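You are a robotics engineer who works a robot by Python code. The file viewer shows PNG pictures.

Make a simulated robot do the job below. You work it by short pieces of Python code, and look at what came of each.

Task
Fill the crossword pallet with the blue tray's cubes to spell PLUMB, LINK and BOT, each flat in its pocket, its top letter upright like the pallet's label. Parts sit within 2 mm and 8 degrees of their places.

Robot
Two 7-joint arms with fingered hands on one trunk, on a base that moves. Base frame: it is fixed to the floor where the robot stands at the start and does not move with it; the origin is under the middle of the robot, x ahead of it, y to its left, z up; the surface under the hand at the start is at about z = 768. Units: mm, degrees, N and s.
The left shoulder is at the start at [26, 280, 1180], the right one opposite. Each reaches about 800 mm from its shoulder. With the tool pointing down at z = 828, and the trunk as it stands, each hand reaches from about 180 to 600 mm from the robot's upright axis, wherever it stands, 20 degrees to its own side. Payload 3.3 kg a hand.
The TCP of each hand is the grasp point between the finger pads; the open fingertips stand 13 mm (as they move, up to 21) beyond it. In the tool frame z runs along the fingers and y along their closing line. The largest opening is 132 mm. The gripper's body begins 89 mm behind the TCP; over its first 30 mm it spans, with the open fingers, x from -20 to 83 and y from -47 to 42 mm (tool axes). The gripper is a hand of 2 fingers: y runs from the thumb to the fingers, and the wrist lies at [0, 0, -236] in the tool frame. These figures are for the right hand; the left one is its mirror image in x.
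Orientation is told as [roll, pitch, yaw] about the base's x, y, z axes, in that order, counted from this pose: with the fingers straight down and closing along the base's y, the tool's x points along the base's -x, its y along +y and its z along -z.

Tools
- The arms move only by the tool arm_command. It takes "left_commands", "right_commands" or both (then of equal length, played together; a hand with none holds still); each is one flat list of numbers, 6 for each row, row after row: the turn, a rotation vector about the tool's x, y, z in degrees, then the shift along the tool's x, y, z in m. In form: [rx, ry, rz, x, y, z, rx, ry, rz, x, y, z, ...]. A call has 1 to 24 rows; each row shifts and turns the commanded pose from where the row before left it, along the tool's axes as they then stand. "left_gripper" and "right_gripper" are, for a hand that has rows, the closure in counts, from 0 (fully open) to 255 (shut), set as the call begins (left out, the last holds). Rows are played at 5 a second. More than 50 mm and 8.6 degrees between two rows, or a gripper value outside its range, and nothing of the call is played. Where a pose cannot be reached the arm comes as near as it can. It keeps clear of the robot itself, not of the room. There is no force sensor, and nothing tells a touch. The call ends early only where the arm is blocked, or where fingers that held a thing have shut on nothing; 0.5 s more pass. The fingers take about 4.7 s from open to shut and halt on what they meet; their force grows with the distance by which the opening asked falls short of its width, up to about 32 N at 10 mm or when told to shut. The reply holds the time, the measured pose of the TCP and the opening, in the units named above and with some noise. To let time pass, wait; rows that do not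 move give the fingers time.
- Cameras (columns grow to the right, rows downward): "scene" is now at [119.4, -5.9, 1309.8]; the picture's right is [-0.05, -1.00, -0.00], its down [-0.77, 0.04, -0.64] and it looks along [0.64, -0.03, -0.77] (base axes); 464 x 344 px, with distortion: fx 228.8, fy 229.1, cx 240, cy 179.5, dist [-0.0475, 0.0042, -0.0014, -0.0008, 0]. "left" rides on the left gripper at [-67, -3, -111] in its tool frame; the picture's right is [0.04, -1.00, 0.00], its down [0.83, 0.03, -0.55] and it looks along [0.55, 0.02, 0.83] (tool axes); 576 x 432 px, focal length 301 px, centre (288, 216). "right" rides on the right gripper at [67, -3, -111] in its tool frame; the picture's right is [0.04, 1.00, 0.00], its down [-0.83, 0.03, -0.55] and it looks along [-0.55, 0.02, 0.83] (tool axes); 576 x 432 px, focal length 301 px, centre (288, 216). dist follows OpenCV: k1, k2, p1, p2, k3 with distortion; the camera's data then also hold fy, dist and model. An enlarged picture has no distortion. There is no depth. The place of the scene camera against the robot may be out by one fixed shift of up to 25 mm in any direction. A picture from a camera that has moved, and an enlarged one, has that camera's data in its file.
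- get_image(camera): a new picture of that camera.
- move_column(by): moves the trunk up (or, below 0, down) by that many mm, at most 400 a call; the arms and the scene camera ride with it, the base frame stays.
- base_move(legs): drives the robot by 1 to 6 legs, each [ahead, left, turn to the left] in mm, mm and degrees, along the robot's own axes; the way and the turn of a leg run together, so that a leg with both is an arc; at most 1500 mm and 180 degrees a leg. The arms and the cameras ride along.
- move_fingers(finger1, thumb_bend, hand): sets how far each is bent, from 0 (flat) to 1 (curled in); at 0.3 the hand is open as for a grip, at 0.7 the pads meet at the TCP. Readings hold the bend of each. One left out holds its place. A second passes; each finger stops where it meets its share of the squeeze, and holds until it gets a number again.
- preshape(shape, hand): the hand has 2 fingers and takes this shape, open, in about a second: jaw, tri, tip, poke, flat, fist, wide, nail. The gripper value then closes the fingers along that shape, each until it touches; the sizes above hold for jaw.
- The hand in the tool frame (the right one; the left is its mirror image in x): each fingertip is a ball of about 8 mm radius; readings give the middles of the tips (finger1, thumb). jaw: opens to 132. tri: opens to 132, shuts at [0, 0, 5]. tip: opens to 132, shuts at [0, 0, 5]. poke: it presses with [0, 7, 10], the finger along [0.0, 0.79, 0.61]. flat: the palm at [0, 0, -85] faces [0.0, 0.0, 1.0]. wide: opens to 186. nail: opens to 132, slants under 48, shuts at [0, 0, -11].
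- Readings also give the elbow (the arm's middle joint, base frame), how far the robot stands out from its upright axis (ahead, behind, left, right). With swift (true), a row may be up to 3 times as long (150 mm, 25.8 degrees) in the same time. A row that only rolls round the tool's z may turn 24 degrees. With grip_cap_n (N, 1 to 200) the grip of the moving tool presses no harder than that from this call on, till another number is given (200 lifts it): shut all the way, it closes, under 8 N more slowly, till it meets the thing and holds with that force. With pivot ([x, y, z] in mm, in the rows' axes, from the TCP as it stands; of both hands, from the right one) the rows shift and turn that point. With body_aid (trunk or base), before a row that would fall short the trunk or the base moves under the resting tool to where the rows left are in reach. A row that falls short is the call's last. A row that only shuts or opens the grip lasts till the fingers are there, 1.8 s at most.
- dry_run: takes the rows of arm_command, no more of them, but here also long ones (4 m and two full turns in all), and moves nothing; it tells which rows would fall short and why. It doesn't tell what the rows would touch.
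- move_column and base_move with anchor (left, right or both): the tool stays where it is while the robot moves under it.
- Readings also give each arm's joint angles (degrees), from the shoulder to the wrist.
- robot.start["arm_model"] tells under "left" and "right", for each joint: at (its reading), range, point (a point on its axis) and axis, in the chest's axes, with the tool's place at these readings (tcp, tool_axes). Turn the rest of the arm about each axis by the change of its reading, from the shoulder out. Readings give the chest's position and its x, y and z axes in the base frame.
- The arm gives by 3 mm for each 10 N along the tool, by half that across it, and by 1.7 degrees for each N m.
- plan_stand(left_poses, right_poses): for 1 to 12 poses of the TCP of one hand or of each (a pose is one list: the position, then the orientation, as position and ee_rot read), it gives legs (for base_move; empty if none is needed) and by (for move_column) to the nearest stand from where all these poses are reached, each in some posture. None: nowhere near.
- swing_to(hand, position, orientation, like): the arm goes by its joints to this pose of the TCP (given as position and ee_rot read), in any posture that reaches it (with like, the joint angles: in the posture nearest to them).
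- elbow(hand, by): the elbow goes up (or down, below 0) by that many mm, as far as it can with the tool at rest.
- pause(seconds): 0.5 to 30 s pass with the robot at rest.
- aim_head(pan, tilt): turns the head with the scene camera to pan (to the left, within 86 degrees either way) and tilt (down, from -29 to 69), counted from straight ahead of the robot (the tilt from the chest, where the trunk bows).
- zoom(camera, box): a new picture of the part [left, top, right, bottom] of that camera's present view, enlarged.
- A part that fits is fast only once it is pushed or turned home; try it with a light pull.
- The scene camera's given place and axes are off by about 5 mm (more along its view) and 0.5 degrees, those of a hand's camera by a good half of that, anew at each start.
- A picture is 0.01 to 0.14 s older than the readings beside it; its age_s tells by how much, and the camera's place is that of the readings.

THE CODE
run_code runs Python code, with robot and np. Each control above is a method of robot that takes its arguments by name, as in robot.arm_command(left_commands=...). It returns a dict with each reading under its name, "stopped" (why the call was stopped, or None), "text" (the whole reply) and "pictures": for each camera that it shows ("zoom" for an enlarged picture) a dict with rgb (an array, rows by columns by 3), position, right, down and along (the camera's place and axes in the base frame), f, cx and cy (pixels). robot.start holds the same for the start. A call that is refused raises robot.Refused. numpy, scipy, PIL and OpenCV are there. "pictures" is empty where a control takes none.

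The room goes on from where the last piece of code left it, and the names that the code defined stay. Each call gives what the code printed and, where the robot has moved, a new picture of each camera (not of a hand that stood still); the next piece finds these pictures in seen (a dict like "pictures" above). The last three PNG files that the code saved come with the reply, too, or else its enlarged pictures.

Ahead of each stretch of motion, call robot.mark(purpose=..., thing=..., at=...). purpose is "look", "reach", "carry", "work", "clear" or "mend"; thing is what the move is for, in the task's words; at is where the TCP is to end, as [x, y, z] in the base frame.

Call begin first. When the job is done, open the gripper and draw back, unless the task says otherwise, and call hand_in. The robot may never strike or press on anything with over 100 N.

Request:
begin()

```text
The code runs in /workdir/runs/start0.
time_s: 0.0
left_position: [344.3, 38.4, 1054.3]
left_ee_rot: [0.2, 0.1, 0.0]
left_grip_width: 132.1
left_shape: jaw
left_bend: [0.3, 0.3]
left_fingertips: [[-0.7, 73.5, 5.2], [-0.1, -75.1, 5.4]]
left_joint angles: [128.3, -3.2, -96.6, 86.4, -83.7, 36.9, -90.5]
left_elbow: [260.8, 235.1, 1350.1]
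right_position: [336.3, -234.7, 1104.8]
right_ee_rot: [0.0, 0.1, 0.0]
right_grip_width: 132.1
right_shape: jaw
right_bend: [0.3, 0.3]
right_fingertips: [[0.6, 73.9, 5.3], [0.8, -73.8, 3.9]]
right_joint angles: [144.6, 28.8, -110.2, 108.5, -83.7, 45.2, 73.9]
right_elbow: [197.6, -397.5, 1388.8]
trunk travel left (down, up): [-462.0, 299.0]
robot x, y, heading: [-1.7, -2.0, 0.0]
stands out: [436.0, 280.0, 334.0, 465.0]
chest position: [10.7, -1.1, 1179.9]
chest axes: [[0.9995, 0.0, -0.0331], [0.0, 1.0, 0.001], [0.0331, -0.001, 0.9995]]
head pan, tilt: [-2.8, 49.8]
at 0 s; pictures: scene, right, left
```

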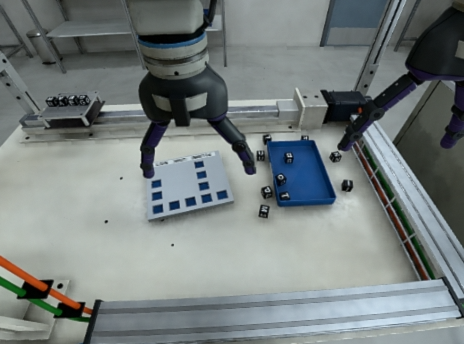

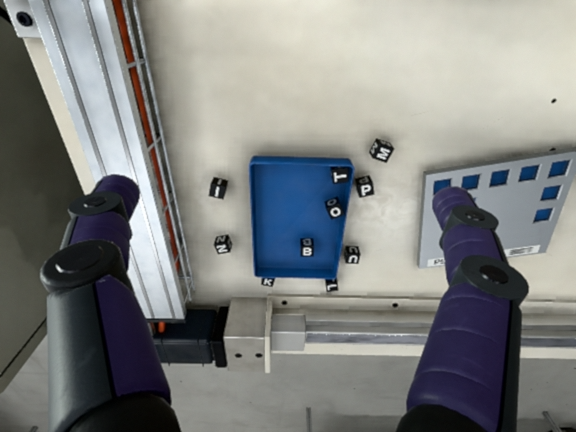

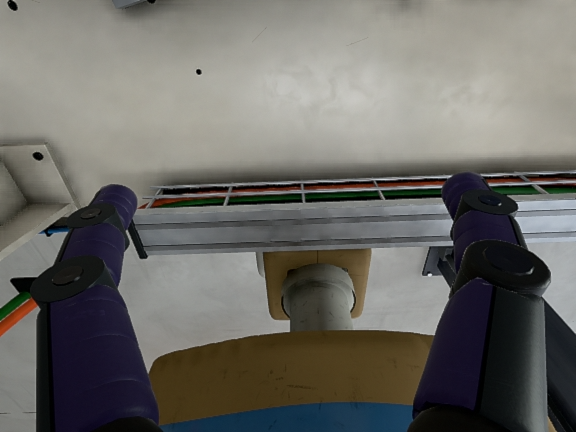

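```python
import json
s=robot.start
print(s.keys())
print(s['text'])
for k,p in s['pictures'].items():
    print(k,{a:b for a,b in p.items() if a!='rgb'})
print(s['arm_model'])
z1=robot.zoom(camera='scene',box=[135,135,245,230])
z2=robot.zoom(camera='scene',box=[245,125,365,225])
z3=robot.zoom(camera='right',box=[200,130,410,300])
for z in (z1,z2,z3):
    p=z['pictures']['zoom'];print(p['rgb'].shape,{a:b for a,b in p.items() if a!='rgb'})
```

```text
dict_keys(['stopped', 'text', 'time_s', 'left_position', 'left_ee_rot', 'left_grip_width', 'left_shape', 'left_bend', 'left_fingertips', 'left_joint angles', 'left_elbow', 'right_position', 'right_ee_rot', 'right_grip_width', 'right_shape', 'right_bend', 'right_fingertips', 'right_joint angles', 'right_elbow', 'trunk travel left (down, up)', 'robot x, y, heading', 'stands out', 'chest position', 'chest axes', 'head pan, tilt', 'pictures', 'arm_model'])
time_s: 0.0
left_position: [344.3, 38.4, 1054.3]
left_ee_rot: [0.2, 0.1, 0.0]
left_grip_width: 132.1
left_shape: jaw
left_bend: [0.3, 0.3]
left_fingertips: [[-0.7, 73.5, 5.2], [-0.1, -75.1, 5.4]]
left_joint angles: [128.3, -3.2, -96.6, 86.4, -83.7, 36.9, -90.5]
left_elbow: [260.8, 235.1, 1350.1]
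right_position: [336.3, -234.7, 1104.8]
right_ee_rot: [0.0, 0.1, 0.0]
right_grip_width: 132.1
right_shape: jaw
right_bend: [0.3, 0.3]
right_fingertips: [[0.6, 73.9, 5.3], [0.8, -73.8, 3.9]]
right_joint angles: [144.6, 28.8, -110.2, 108.5, -83.7, 45.2, 73.9]
right_elbow: [197.6, -397.5, 1388.8]
trunk travel left (down, up): [-462.0, 299.0]
robot x, y, heading: [-1.7, -2.0, 0.0]
stands out: [436.0, 280.0, 334.0, 465.0]
chest position: [10.7, -1.1, 1179.9]
chest axes: [[0.9995, 0.0, -0.0331], [0.0, 1.0, 0.001], [0.0331, -0.001, 0.9995]]
head pan, tilt: [-2.8, 49.8]
scene {'position': array([ 119.4,   -5.9, 1309.8]), 'right': array([-4.800e-02, -9.988e-01, -9.000e-04]), 'down': array([-0.7654,  0.0374, -0.6425]), 'along': array([ 0.6417, -0.0302, -0.7663]), 'f': 228.8, 'cx': 240.0, 'cy': 179.5, 'fy': 229.1, 'dist': array([-0.0475,  0.0042, -0.0014, -0.0008,  0.    ]), 'model': 'radial', 'age_s': 0.014}
right {'position': array([ 271.2, -236.7, 1214.9]), 'right': array([-0.0389,  0.9993,  0.0013]), 'down': array([0.8335, 0.0316, 0.5517]), 'along': array([ 0.5512,  0.0226, -0.8341]), 'f': 301.1, 'cx': 288.0, 'cy': 216.0, 'age_s': 0.024}
left {'position': array([ 412.1,   36.2, 1164.9]), 'right': array([-0.0409, -0.9992, -0.0027]), 'down': array([-0.8321,  0.0325,  0.5536]), 'along': array([-0.5531,  0.0249, -0.8328]), 'f': 301.1, 'cx': 288.0, 'cy': 216.0, 'age_s': 0.035}
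{'left': {'at': [128.32, -3.22, -96.58, 86.37, -83.72, 36.94, -90.46], 'range': [[-66.0, 170.0], [-23.0, 147.0], [-147.0, 147.0], [2.0, 144.0], [-84.0, 84.0], [-115.0, 115.0], [-172.0, 172.0]], 'point': [[15.8, 215.4, 0.6], [15.9, 281.5, 0.6], [84.1, 276.6, 54.9], [244.1, 237.2, 178.2], [281.4, 40.7, 179.4], [325.9, 41.0, 124.3], [327.8, 40.9, 69.3]], 'axis': [[0.0, -1.0, 0.001], [-0.6228, 0.0008, 0.7824], [-0.7812, 0.0555, -0.6219], [0.6237, 0.1136, -0.7733], [-0.7778, -0.0074, -0.6284], [-0.0085, 1.0, -0.0013], [-0.0349, 0.001, 0.9994]], 'slides': [False, False, False, False, False, False, False], 'tcp': [334.1, 40.7, -111.9], 'tool_axes': [[-0.9994, -0.0004, -0.0349], [-0.0004, 1.0, -0.001], [0.0349, -0.001, -0.9994]]}, 'right': {'at': [144.63, 28.83, -110.21, 108.54, -83.67, 45.21, 73.87], 'range': [[-66.0, 170.0], [-23.0, 147.0], [-147.0, 147.0], [2.0, 144.0], [-84.0, 84.0], [-115.0, 115.0], [-172.0, 172.0]], 'point': [[15.8, -212.9, 1.1], [15.8, -279.0, 1.2], [59.9, -321.1, 63.8], [178.2, -395.9, 214.6], [266.8, -216.8, 222.2], [316.8, -230.8, 174.1], [318.7, -230.9, 119.1]], 'axis': [[0.0, -1.0, 0.001], [0.8174, -0.0006, -0.5761], [0.5046, -0.4815, 0.7166], [-0.6711, 0.3034, 0.6765], [0.6511, -0.1951, 0.7334], [0.2784, 0.9604, 0.0084], [0.0354, -0.0015, -0.9994]], 'slides': [False, False, False, False, False, False, False], 'tcp': [325.1, -231.2, -62.1], 'tool_axes': [[-0.9994, 0.0007, -0.0354], [0.0008, 1.0, -0.0015], [0.0354, -0.0015, -0.9994]]}}
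(348, 464, 3) {'position': array([ 119.4,   -5.9, 1309.8]), 'right': array([-4.800e-02, -9.988e-01, -9.000e-04]), 'down': array([-0.7654,  0.0374, -0.6425]), 'along': array([ 0.6417, -0.0302, -0.7663]), 'f': 829.8, 'cx': 415.4, 'cy': 162.5, 'age_s': 0.014}
(348, 464, 3) {'position': array([ 119.4,   -5.9, 1309.8]), 'right': array([-4.800e-02, -9.988e-01, -9.000e-04]), 'down': array([-0.7654,  0.0374, -0.6425]), 'along': array([ 0.6417, -0.0302, -0.7663]), 'f': 783.5, 'cx': 5.4, 'cy': 189.1, 'age_s': 0.014}
(432, 576, 3) {'position': array([ 271.2, -236.7, 1214.9]), 'right': array([-0.0389,  0.9993,  0.0013]), 'down': array([0.8335, 0.0316, 0.5517]), 'along': array([ 0.5512,  0.0226, -0.8341]), 'f': 765.2, 'cx': 244.8, 'cy': 218.5, 'age_s': 0.024}
at 0 s; pictures: 002_zoom.png, 003_zoom.png, 004_zoom.png
```

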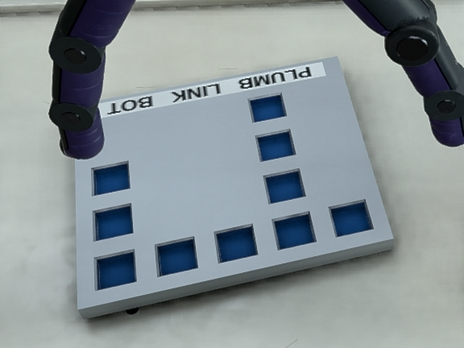

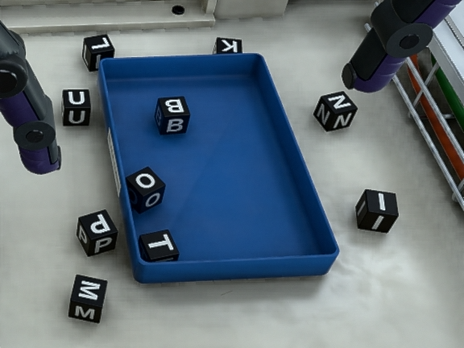

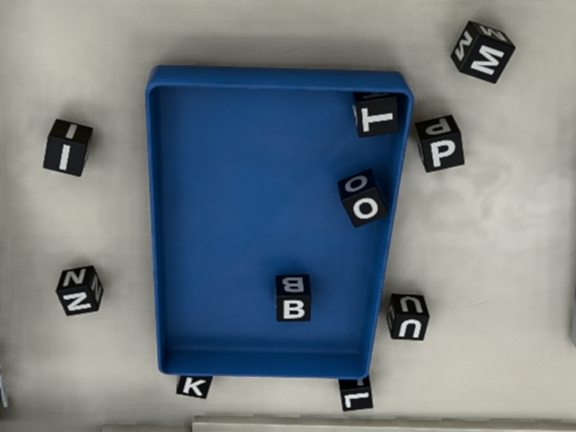

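```python
import cv2
from PIL import Image
from scipy.spatial.transform import Rotation as Rot
def Z(cam,box):
    return robot.zoom(camera=cam,box=[float(b) for b in box])['pictures']['zoom']
def save(p,name,sc=2):
    im=p['rgb'] if isinstance(p,dict) else p
    im=cv2.resize(im,None,fx=sc,fy=sc,interpolation=cv2.INTER_CUBIC)
    Image.fromarray(im).save(name)
def ray(p,u,v):
    if 'dist' in p:
        K=np.array([[p['f'],0,p['cx']],[0,p['fy'],p['cy']],[0,0,1.]])
        x,y=cv2.undistortPoints(np.array([[[u,v]]],float),K,np.array(p['dist'],float))[0,0]
    else:
        x=(u-p['cx'])/p['f'];y=(v-p['cy'])/p['f']
    d=p['right']*x+p['down']*y+p['along']
    return np.array(p['position'],float),d/np.linalg.norm(d)
def onz(p,u,v,z):
    o,d=ray(p,u,v);return o+d*(z-o[2])/d[2]
def proj(p,X):
    X=np.atleast_2d(X)-p['position']
    x=X@p['right']/(X@p['along']);y=X@p['down']/(X@p['along'])
    if 'dist' in p:
        k1,k2,p1,p2,k3=p['dist'];r2=x*x+y*y;g=1+k1*r2+k2*r2*r2+k3*r2**3
        x,y=x*g+2*p1*x*y+p2*(r2+2*x*x),y*g+p1*(r2+2*y*y)+2*p2*x*y
        return np.c_[x*p['f']+p['cx'],y*p['fy']+p['cy']]
    return np.c_[x*p['f']+p['cx'],y*p['f']+p['cy']]
def tri(obs):
    A=np.zeros((3,3));b=np.zeros(3);rs=[ray(*o) for o in obs]
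    for o,d in rs:
        M=np.eye(3)-np.outer(d,d);A+=M;b+=M@o
    X=np.linalg.solve(A,b)
    return X,[np.linalg.norm(np.cross(X-o,d)) for o,d in rs]
np.set_printoptions(precision=2,suppress=True,linewidth=150)
S0=robot.start['pictures']
sA=Z('scene',[245,168,322,226]); rA=Z('right',[310,130,406,202]); rB=Z('right',[410,140,576,275])
save(sA,'a.png');save(rA,'b.png');save(rB,'c.png')
```

```text
at 0 s; pictures: a.png, b.png, c.png
```

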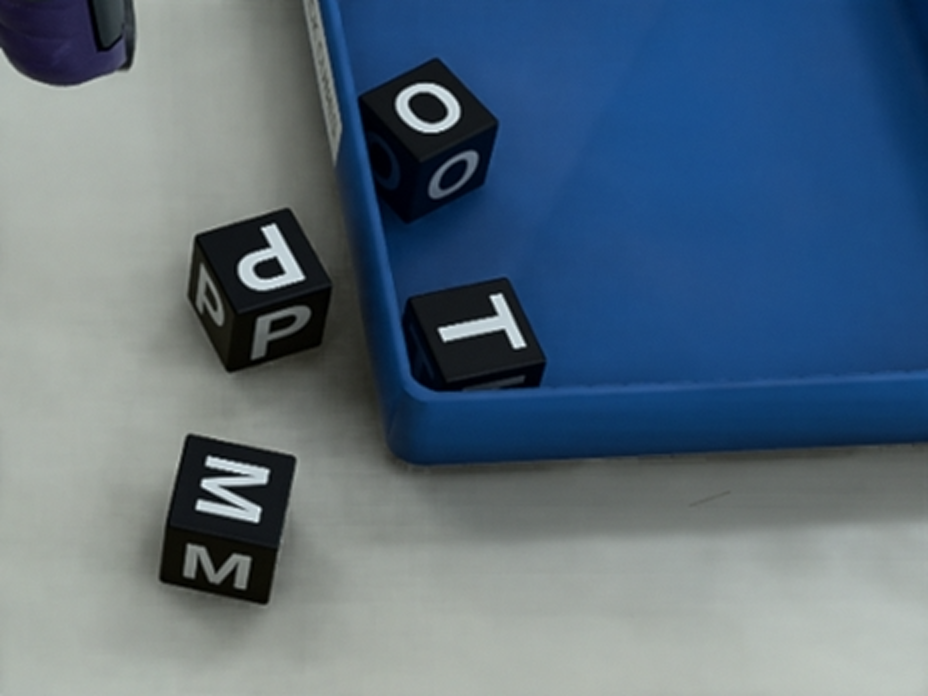

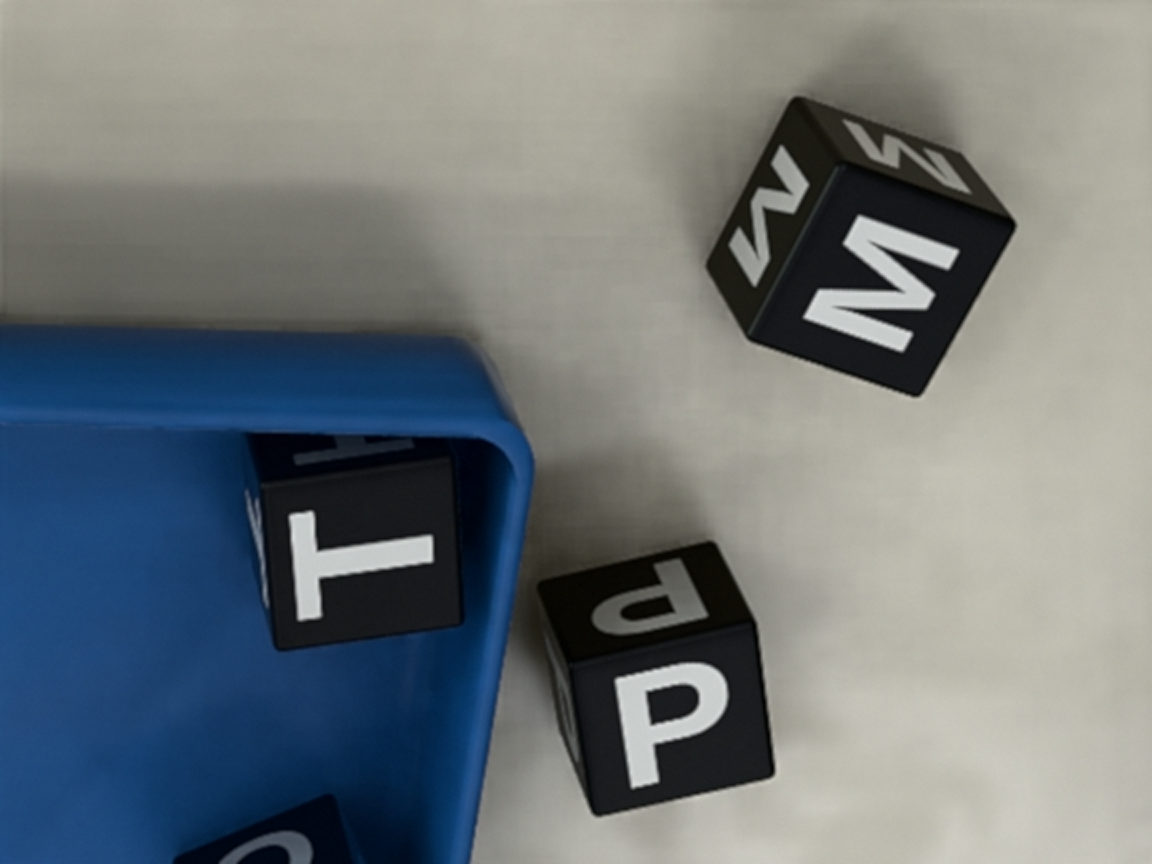

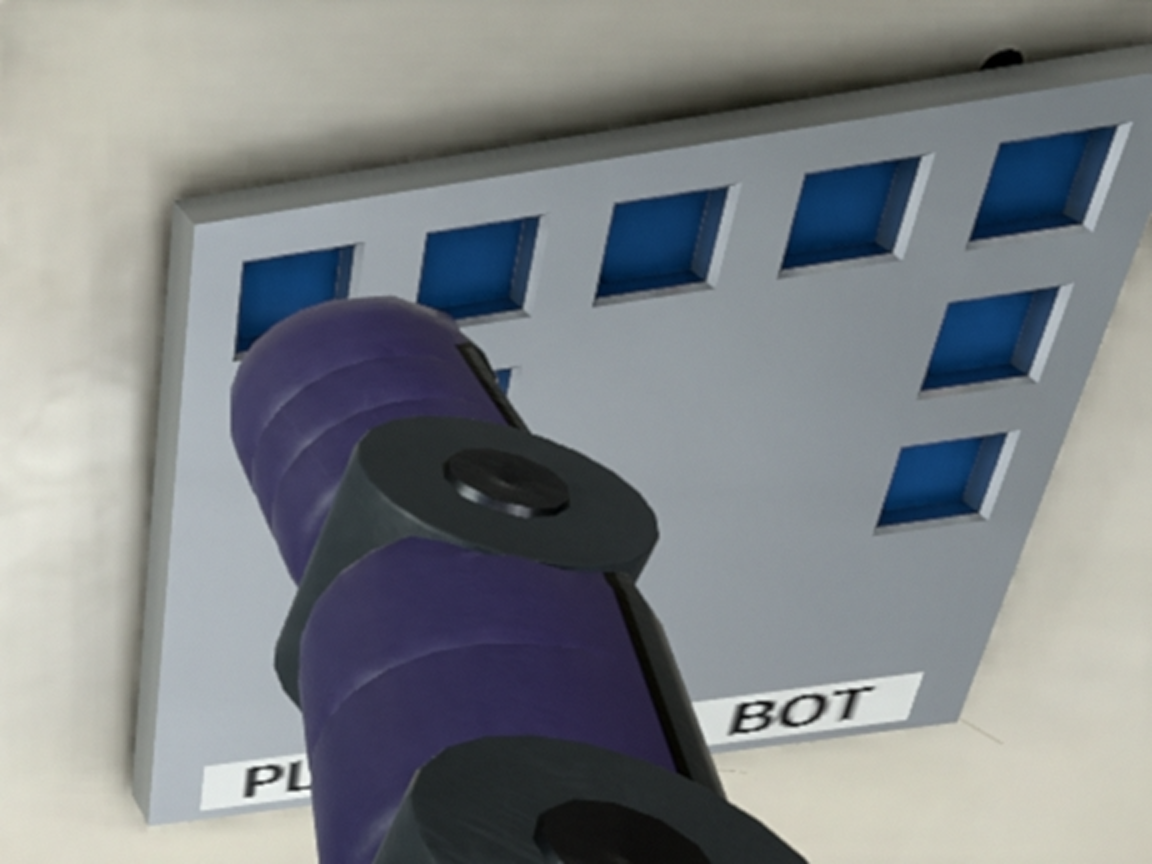

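```python
def h(u,v,sc=2): return ((u+.5)/sc-.5,(v+.5)/sc-.5)
for n,p,pts in [('r',rA,[(797,96),(962,152),(706,264)]),('s',sA,[(160,582),(268,604)])]:
    P=[onz(p,*h(*q),768) for q in pts];print(n,np.array(P),[np.linalg.norm(a-P[0]) for a in P])
for z in (788,790,793):
  for n,p,pts in [('r',rA,[(838,165),(1016,223),(920,397),(748,337)]),('s',sA,[(279,548),(166,527),(187,434),(297,456)])]:
    P=np.array([onz(p,*h(*q),z) for q in pts]);print(z,n,P.mean(0),np.linalg.norm(P-np.roll(P,1,0),axis=1))
sB=Z('scene',[250,125,327,183]); rC=Z('right',[280,230,376,302]); rD=Z('right',[195,222,291,294])
save(sB,'a.png');save(rC,'b.png');save(rD,'c.png')
```

```text
r [[ 419.34  -95.91  768.  ]
 [ 425.8   -73.37  768.  ]
 [ 442.   -103.25  768.  ]] [np.float64(0.0), np.float64(23.450373598862463), np.float64(23.819630928237903)]
s [[438.48 -70.77 768.  ]
 [431.59 -94.66 768.  ]] [np.float64(0.0), np.float64(24.86645999011408)]
788 r [435.84 -87.08 788.  ] [23.61 24.38 24.31 24.48]
788 s [449.46 -86.98 788.  ] [24.98 25.36 25.55 25.39]
790 r [435.07 -87.79 790.  ] [23.5  24.27 24.19 24.36]
790 s [448.2  -86.67 790.  ] [24.89 25.26 25.45 25.29]
793 r [433.92 -88.84 793.  ] [23.33 24.1  24.02 24.19]
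793 s [446.3 -86.2 793. ] [24.74 25.12 25.3  25.15]
at 0 s; pictures: a.png, b.png, c.png
```

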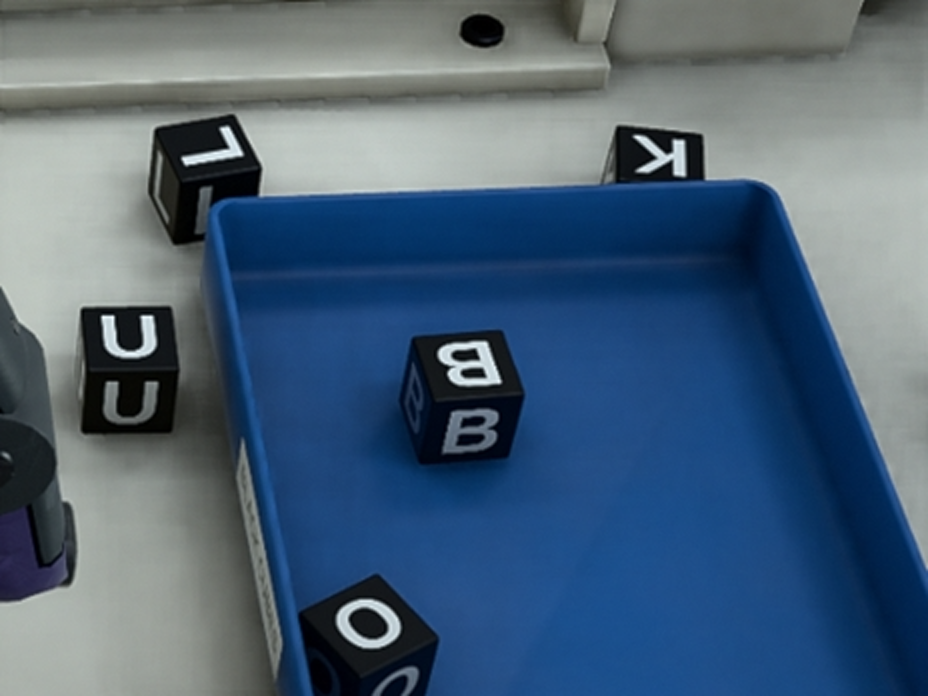

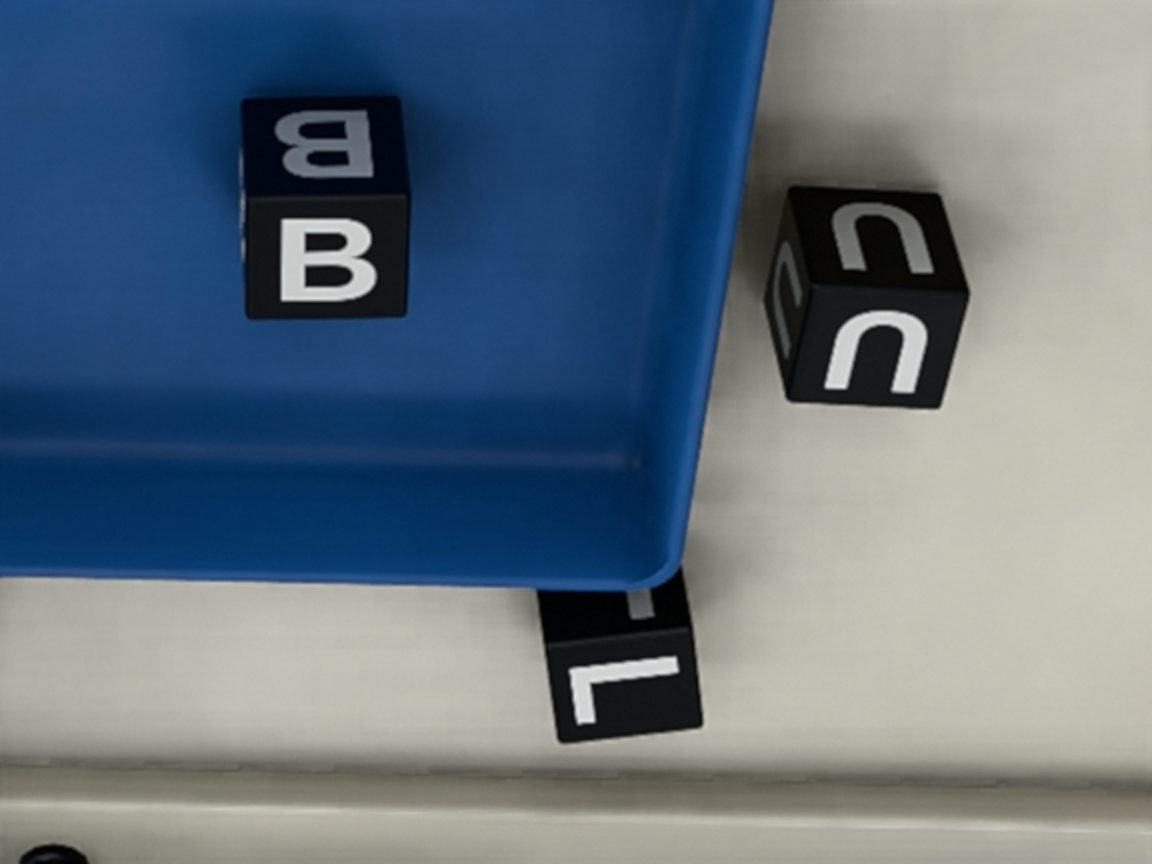

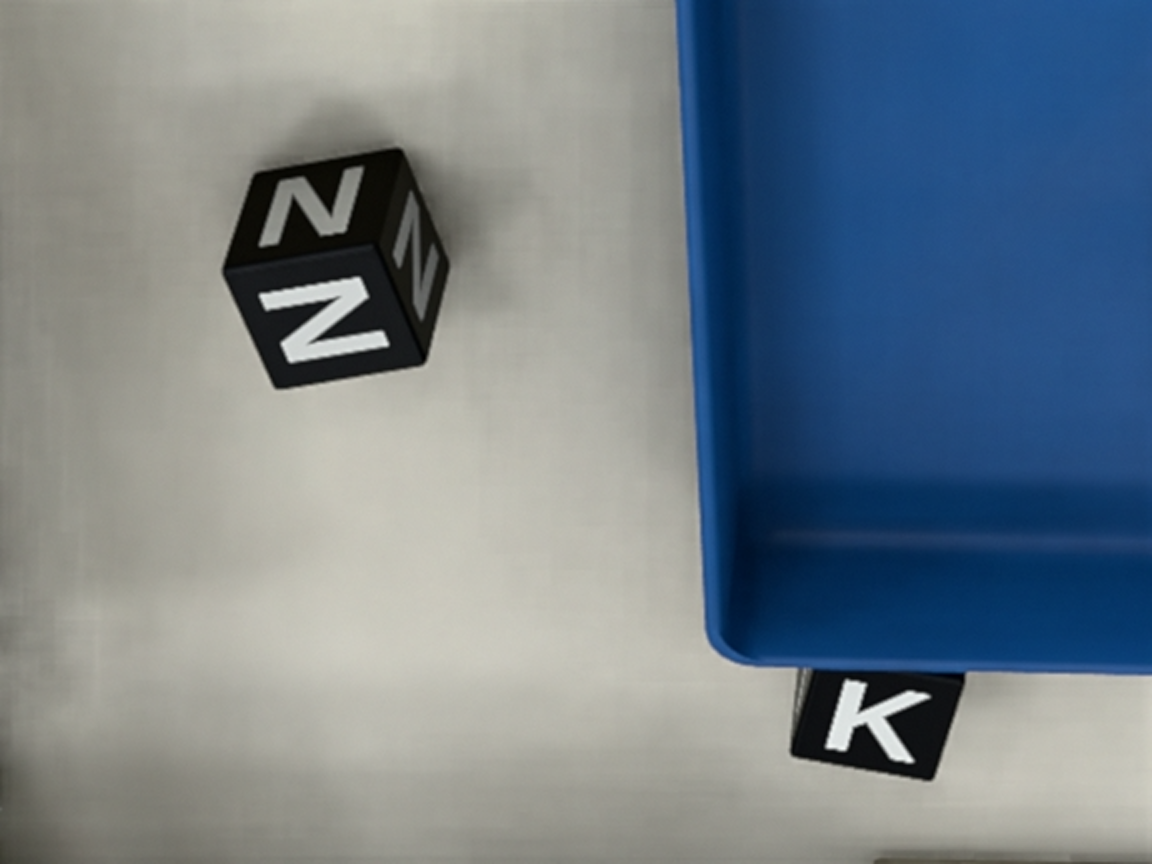

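```python
sC=Z('scene',[295,148,372,208]); rE=Z('right',[195,145,291,217]); sP=Z('scene',[138,148,240,224])
save(sC,'a.png');save(rE,'b.png');save(sP,'c.png')
```

```text
at 0 s; pictures: a.png, b.png, c.png
```

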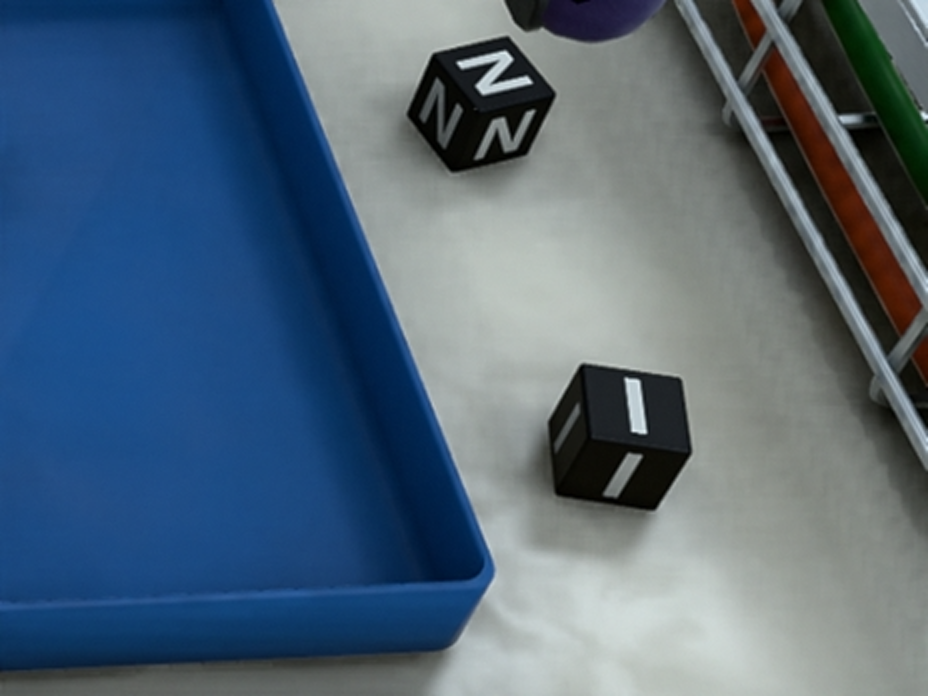

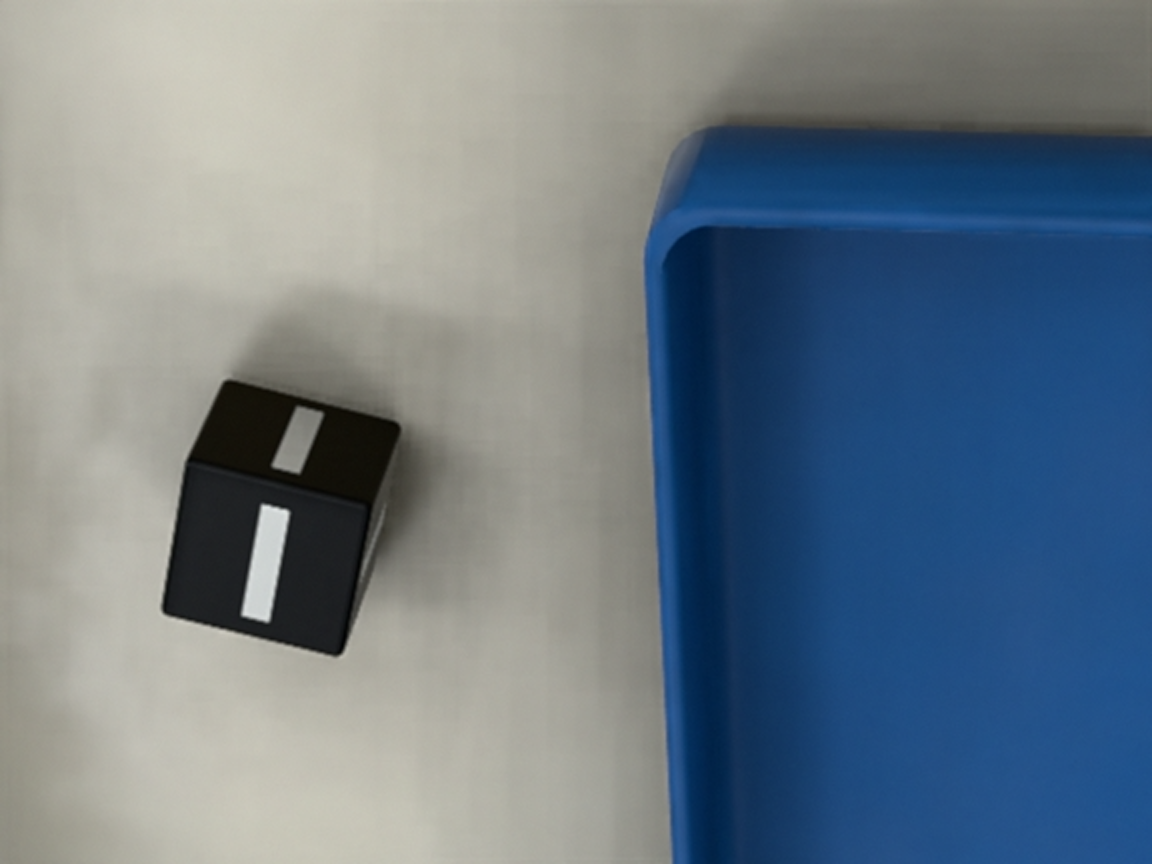

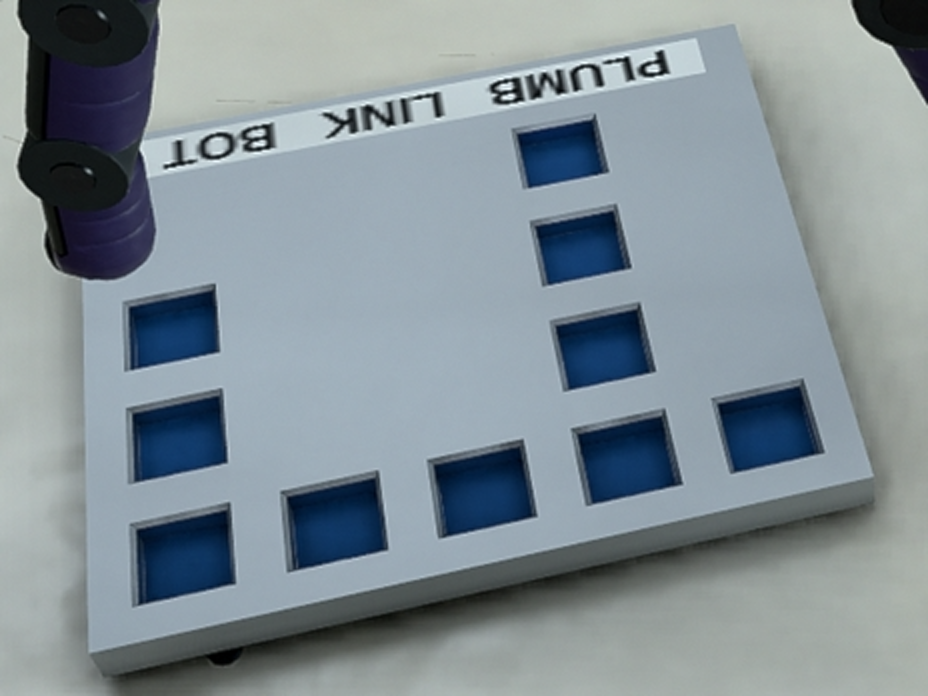

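```python
from scipy.optimize import least_squares
rF=Z('right',[295,180,391,252])
CN={'TL':(-1,1),'TR':(1,1),'BR':(1,-1),'BL':(-1,-1)}
def ur(psi):
    a=np.radians(psi);return np.array([np.cos(a),np.sin(a),0]),np.array([np.sin(a),-np.cos(a),0])
cobs=[
('r',rA,'M',dict(TL=(748,337),TR=(838,165),BR=(1016,223),BL=(920,397),tr=(797,96),br=(962,152),tl=(706,264))),
('r',rA,'T',dict(TL=(275,651),TR=(261,484),BR=(453,458),BL=(464,624))),
('r',rA,'P',dict(TL=(571,662),TR=(755,622),BR=(775,776),BL=(595,816),tl=(537,582),tr=(714,540))),
('r',rC,'B',dict(TL=(245,197),TR=(411,195),BR=(407,317),BL=(246,320),tl=(241,98),tr=(400,96))),
('r',rC,'U',dict(TL=(941,408),TR=(786,401),BR=(811,285),BL=(970,292),br=(789,185),bl=(941,193))),
('r',rC,'L',dict(TL=(692,627),TR=(704,727),BR=(558,744),BL=(545,643))),
('r',rD,'N',dict(TL=(276,390),TR=(222,270),BR=(376,244),BL=(426,364),tr=(254,172),br=(402,147),bl=(450,265))),
('r',rD,'K',dict(BL=(790,755),BR=(933,781),TR=(966,679))),
('r',rE,'I',dict(TL=(187,461),TR=(370,505),BR=(342,657),BL=(162,613),tl=(226,379),tr=(402,423))),
('s',sA,'M',dict(TL=(297,456),TR=(279,548),BR=(166,527),BL=(187,434),br=(160,582),tr=(268,604))),
('s',sA,'P',dict(TL=(332,286),TR=(234,311),BR=(194,234),BL=(290,208),tl=(322,346),tr=(229,373),br=(187,295))),
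('s',sA,'T',dict(TL=(509,277),TR=(547,361),BR=(444,382),BL=(408,297))),
('s',sA,'O',dict(BL=(437,57),TL=(499,121),TR=(420,163),BR=(359,97),tr=(409,223),tl=(485,182))),
('s',sB,'L',dict(TL=(175,178),TR=(153,128),BR=(235,114),BL=(262,166),tl=(174,245))),
('s',sB,'U',dict(TL=(81,307),TR=(172,306),BR=(179,371),BL=(85,372),bl=(81,433),br=(173,432))),
('s',sB,'B',dict(TL=(525,394),TR=(429,400),BR=(412,335),BL=(503,329),tl=(509,459),tr=(418,464))),
('s',sB,'K',dict(BR=(617,125),BL=(703,134))),
('s',sC,'N',dict(TL=(508,36),TR=(556,94),BR=(476,111),BL=(432,53),tr=(527,154),br=(451,172),bl=(407,114))),
('s',sC,'I',dict(TL=(692,453),TR=(590,439),BR=(582,363),BL=(682,377),tl=(655,511),tr=(556,495)))]
CELL=dict(P=(0,0),L=(1,0),U=(2,0),M=(3,0),B=(4,0),O=(4,1),T=(4,2),I=(1,1),N=(1,2),K=(1,3))
pobs=[('s',sP,'P',dict(TL=(824,453),TR=(730,474),BR=(712,397),BL=(804,379))),
('s',sP,'L',dict(TL=(683,485),TR=(586,506),BR=(571,429),BL=(666,409))),
('s',sP,'U',dict(TL=(538,517),TR=(438,538),BR=(428,459),BL=(524,439))),
('s',sP,'M',dict(TL=(388,549),TR=(287,572),BR=(280,491),BL=(379,471))),
('s',sP,'B',dict(TL=(236,583),TR=(132,607),BR=(130,523),BL=(231,503))),
('s',sP,'O',dict(TL=(228,463),TR=(129,484),BR=(126,408),BL=(223,389))),
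('s',sP,'T',dict(TL=(220,352),TR=(125,371),BR=(123,302),BL=(216,284))),
('s',sP,'I',dict(TL=(656,372),TR=(564,391),BR=(550,320),BL=(640,303))),
('s',sP,'N',dict(TL=(632,268),TR=(543,286),BR=(530,221),BL=(617,204))),
('s',sP,'K',dict(TL=(609,172),TR=(523,189),BR=(512,129),BL=(596,113))),
('r',rB,'P',dict(TR=(365,242),BL=(233,361))),('r',rB,'L',dict(TR=(548,214),BR=(528,316))),
('r',rB,'U',dict(TR=(741,183),BR=(714,288),BL=(593,306))),('r',rB,'M',dict(TR=(935,153),BR=(903,259),BL=(778,278))),
('r',rB,'B',dict(TR=(1132,122),BR=(1092,231),BL=(966,249))),('r',rB,'O',dict(TR=(1073,283),BR=(1036,381),BL=(917,399))),
('r',rB,'T',dict(TR=(1020,430),BR=(987,519),BL=(873,535)))]
LET='PLUMBINKOT'
def adj(p,d):
    # d: shift (3) and turn (3, deg) in the camera's own axes
    q=dict(p);C=np.c_[p['right'],p['down'],p['along']]
    q['position']=p['position']+C@d[:3]
    C2=C@Rot.from_rotvec(np.radians(d[3:6])).as_matrix()
    q['right'],q['down'],q['along']=C2.T
    return q
init={}
for c,p,l,d in cobs:
    if l not in init:
        P={k:onz(p,*h(*v),792) for k,v in d.items()}
        u=P['TR']-P['BR'];m=(P['TR']+P['BL'])/2;init[l]=[m[0],m[1],np.degrees(np.arctan2(u[1],u[0]))]
def res(x):
    ds,dr=x[:6],x[6:12];a,zt,zf=x[12:15];px,py,pp,pitch,pw,pz=x[15:21];cs=x[21:].reshape(-1,3);R=[]
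    for c,p,l,d in cobs:
        q=adj(p,ds if c=='s' else dr);cx,cy,ps=cs[LET.index(l)];u,r=ur(ps);z0=zf if l in 'BOT' else zt
        for k,v in d.items():
            i,j=CN[k.upper()];X=np.array([cx,cy,z0+(a if k.isupper() else 0)])+a/2*(i*r+j*u)
            R+=list(proj(q,X)[0]-h(*v))
    u,r=ur(pp)
    for c,p,l,d in pobs:
        q=adj(p,ds if c=='s' else dr);ci,ri=CELL[l]
        for k,v in d.items():
            i,j=CN[k];X=np.array([px,py,pz])+pitch*(ci*r-ri*u)+pw/2*(i*r+j*u)
            R+=list(proj(q,X)[0]-h(*v))
    R=list(np.array(R)/0.6)+list(ds/[15,15,15,.5,.5,.5])+list(dr/[2,2,3,.3,.3,.3])+[(zt-768)/2]
    return np.array(R)
x0=np.r_[np.zeros(12),24,768,771,490,0,190,40,30,780,np.ravel([init[l] for l in LET])]
sol=least_squares(res,x0);x=sol.x
print(np.std(sol.fun),x[:12],x[12:21],sep='\n')
CUB={l:x[21:].reshape(-1,3)[i].copy() for i,l in enumerate(LET)}
for l in LET:print(l,CUB[l])
DS,DR=x[:6].copy(),x[6:12].copy();PAL=x[15:21].copy()
def ortho(p,x0,x1,y0,y1,z,s=4):
    xs=np.arange(x1,x0,-1/s);ys=np.arange(y1,y0,-1/s)
    YY,XX=np.meshgrid(ys,xs);uv=proj(p,np.c_[XX.ravel(),YY.ravel(),np.full(XX.size,z)]).astype(np.float32)
    return cv2.remap(p['rgb'],uv[:,0].reshape(XX.shape),uv[:,1].reshape(XX.shape),cv2.INTER_CUBIC)
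save(rF,'a.png');save(ortho(adj(rF,DR),470,560,-190,-100,x[14]+x[12],8),'b.png',1)
```

```text
0.8257502656308839
[ 5.19  2.65  7.41 -0.63 -0.02 -0.18  0.1   0.09 -0.46 -0.35 -0.2  -0.07]
[ 24.21 767.91 771.92 494.2   21.04 192.64  44.08  29.19 783.73]
P [ 499.6  -103.99 -162.98]
L [ 722.91 -131.89  101.35]
U [ 646.14 -101.63   -1.36]
M [ 437.2   -89.6  -106.39]
B [ 628.03 -189.   -176.83]
I [ 511.91 -342.38  166.1 ]
N [ 630.47 -344.35  -75.92]
K [ 712.81 -260.36  167.7 ]
O [ 540.26 -148.96 -150.31]
T [ 475.01 -149.42  -78.82]
at 0 s; pictures: a.png, b.png
```

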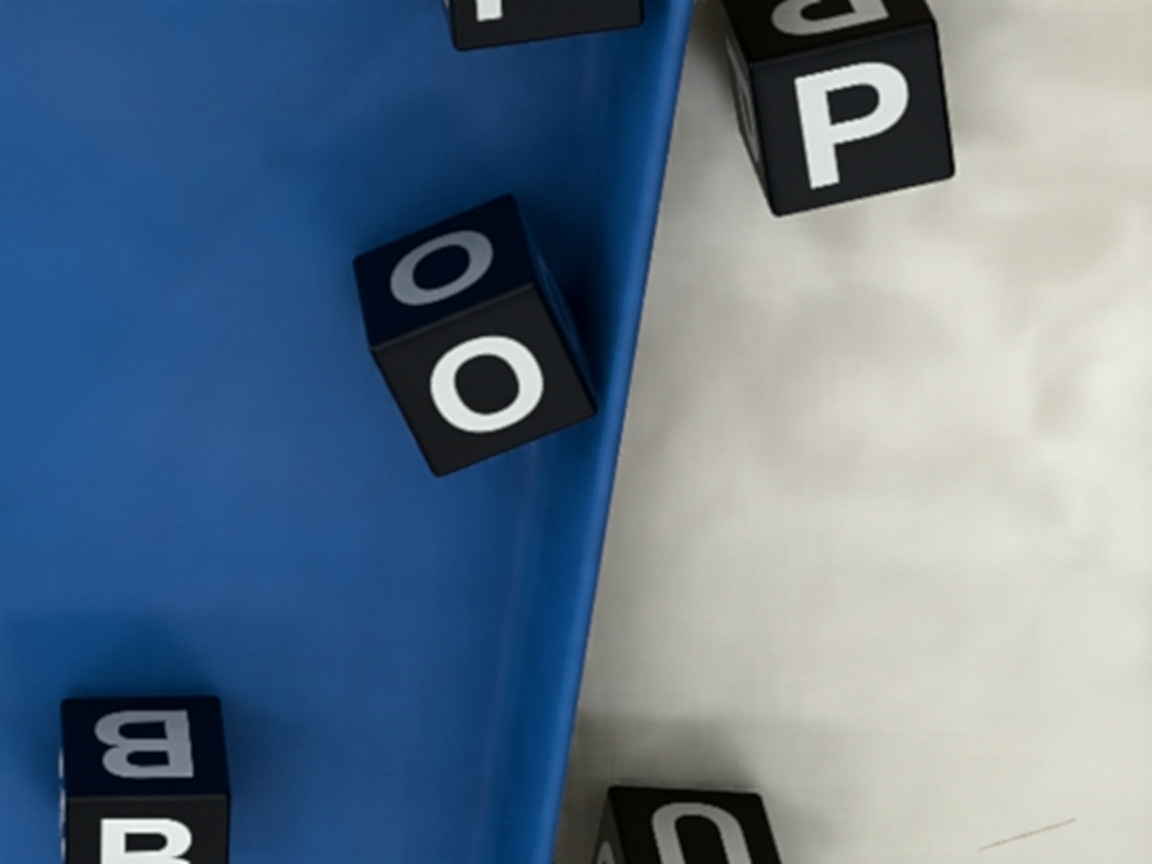

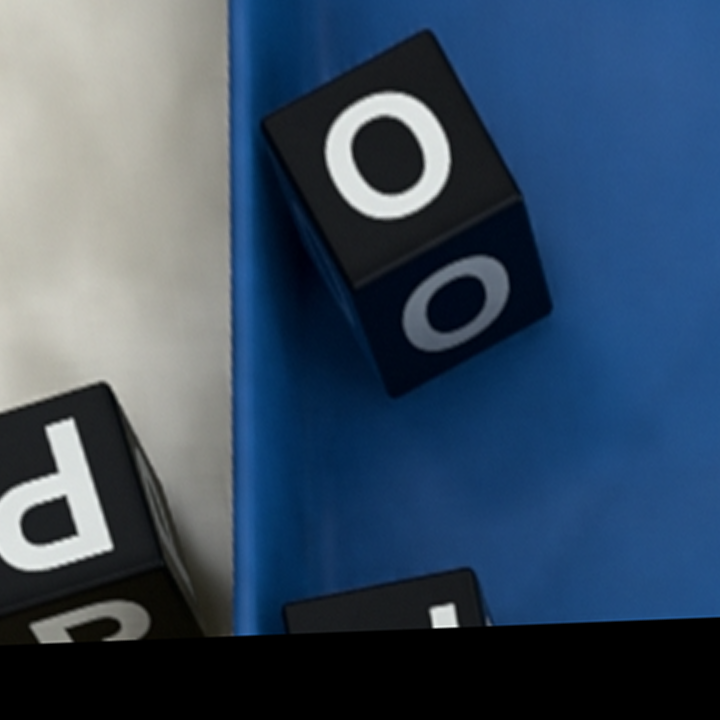

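```python
R_=lambda p:adj(p,DR);S_=lambda p:adj(p,DS)
for nm,o in dict(nearleft=[(R_(rA),*h(515,437)),(S_(sA),*h(412,394))],farleft=[(R_(rC),*h(664,574)),(S_(sB),*h(219,203))],farright=[(R_(rD),*h(722,650)),(S_(sB),*h(765,185))],nearright=[(R_(rE),*h(668,228)),(S_(sC),*h(485,580))]).items():
    print(nm,tri(o))
print('bottom near edge',[onz(R_(rA),*h(*q),768) for q in [(0,324),(460,337)]],onz(R_(rE),*h(720,125),768),onz(S_(sA),*h(420,464),768))
print('bottom left edge',[onz(S_(sA),*h(*q),768) for q in [(387,440),(303,20)]],onz(S_(sB),*h(201,280),768))
print('rail',[onz(R_(rC),*h(*q),768) for q in [(0,766),(1150,790)]],[onz(S_(sB),*h(*q),768) for q in [(0,112),(607,88)]])
print('pallet corners',tri([(R_(rB),*h(194,224)),(S_(sP),*h(873,476))]),tri([(R_(rB),*h(176,203)),(S_(sP),*h(874,501))]),tri([(R_(rB),*h(148,825)),(S_(sP),*h(735,24))]))
zr=Z('right',[200,130,410,300]);zs=Z('scene',[245,125,365,225])
a=ortho(R_(zr),400,780,-400,-50,796,2.5);b=ortho(S_(zs),400,780,-400,-50,796,2.5)
save(np.hstack([a,b]),'a.png',1)
save(Z('scene',[230,70,400,190]),'b.png')
rP=Z('right',[490,145,576,210]);save(rP,'c.png')
```

```text
nearleft (array([ 458.36, -132.23,  795.2 ]), [np.float64(0.0955418634860386), np.float64(0.09554186348606275)])
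farleft (array([ 689.12, -130.49,  800.07]), [np.float64(0.4270734261549468), np.float64(0.42707342615490834)])
farright (array([ 694.52, -285.12,  796.18]), [np.float64(0.23225191667963632), np.float64(0.23225191667965114)])
nearright (array([ 460.16, -286.71,  795.28]), [np.float64(0.14353796959434706), np.float64(0.14353796959441095)])
bottom near edge [array([ 456.99, -195.8 ,  768.  ]), array([ 456.45, -135.02,  768.  ])] [ 457.71 -282.62  768.  ] [ 457.16 -137.54  768.  ]
bottom left edge [array([ 464.03, -130.9 ,  768.  ]), array([ 595.11, -128.35,  768.  ])] [ 693.43 -128.88  768.  ]
rail [array([ 773.68, -235.94,  768.  ]), array([771.58, -27.76, 768.  ])] [array([770.09, -76.84, 768.  ]), array([ 773.15, -263.29,  768.  ])]
pallet corners (array([474.01, -10.93, 783.09]), [np.float64(0.27787736783977546), np.float64(0.27787736783970696)]) (array([473.89, -10.82, 770.37]), [np.float64(0.17872941855759394), np.float64(0.1787294185574499)]) (array([673.85,  33.68, 783.88]), [np.float64(0.04855759575962145), np.float64(0.04855759575955921)])
at 0 s; pictures: a.png, b.png, c.png
```

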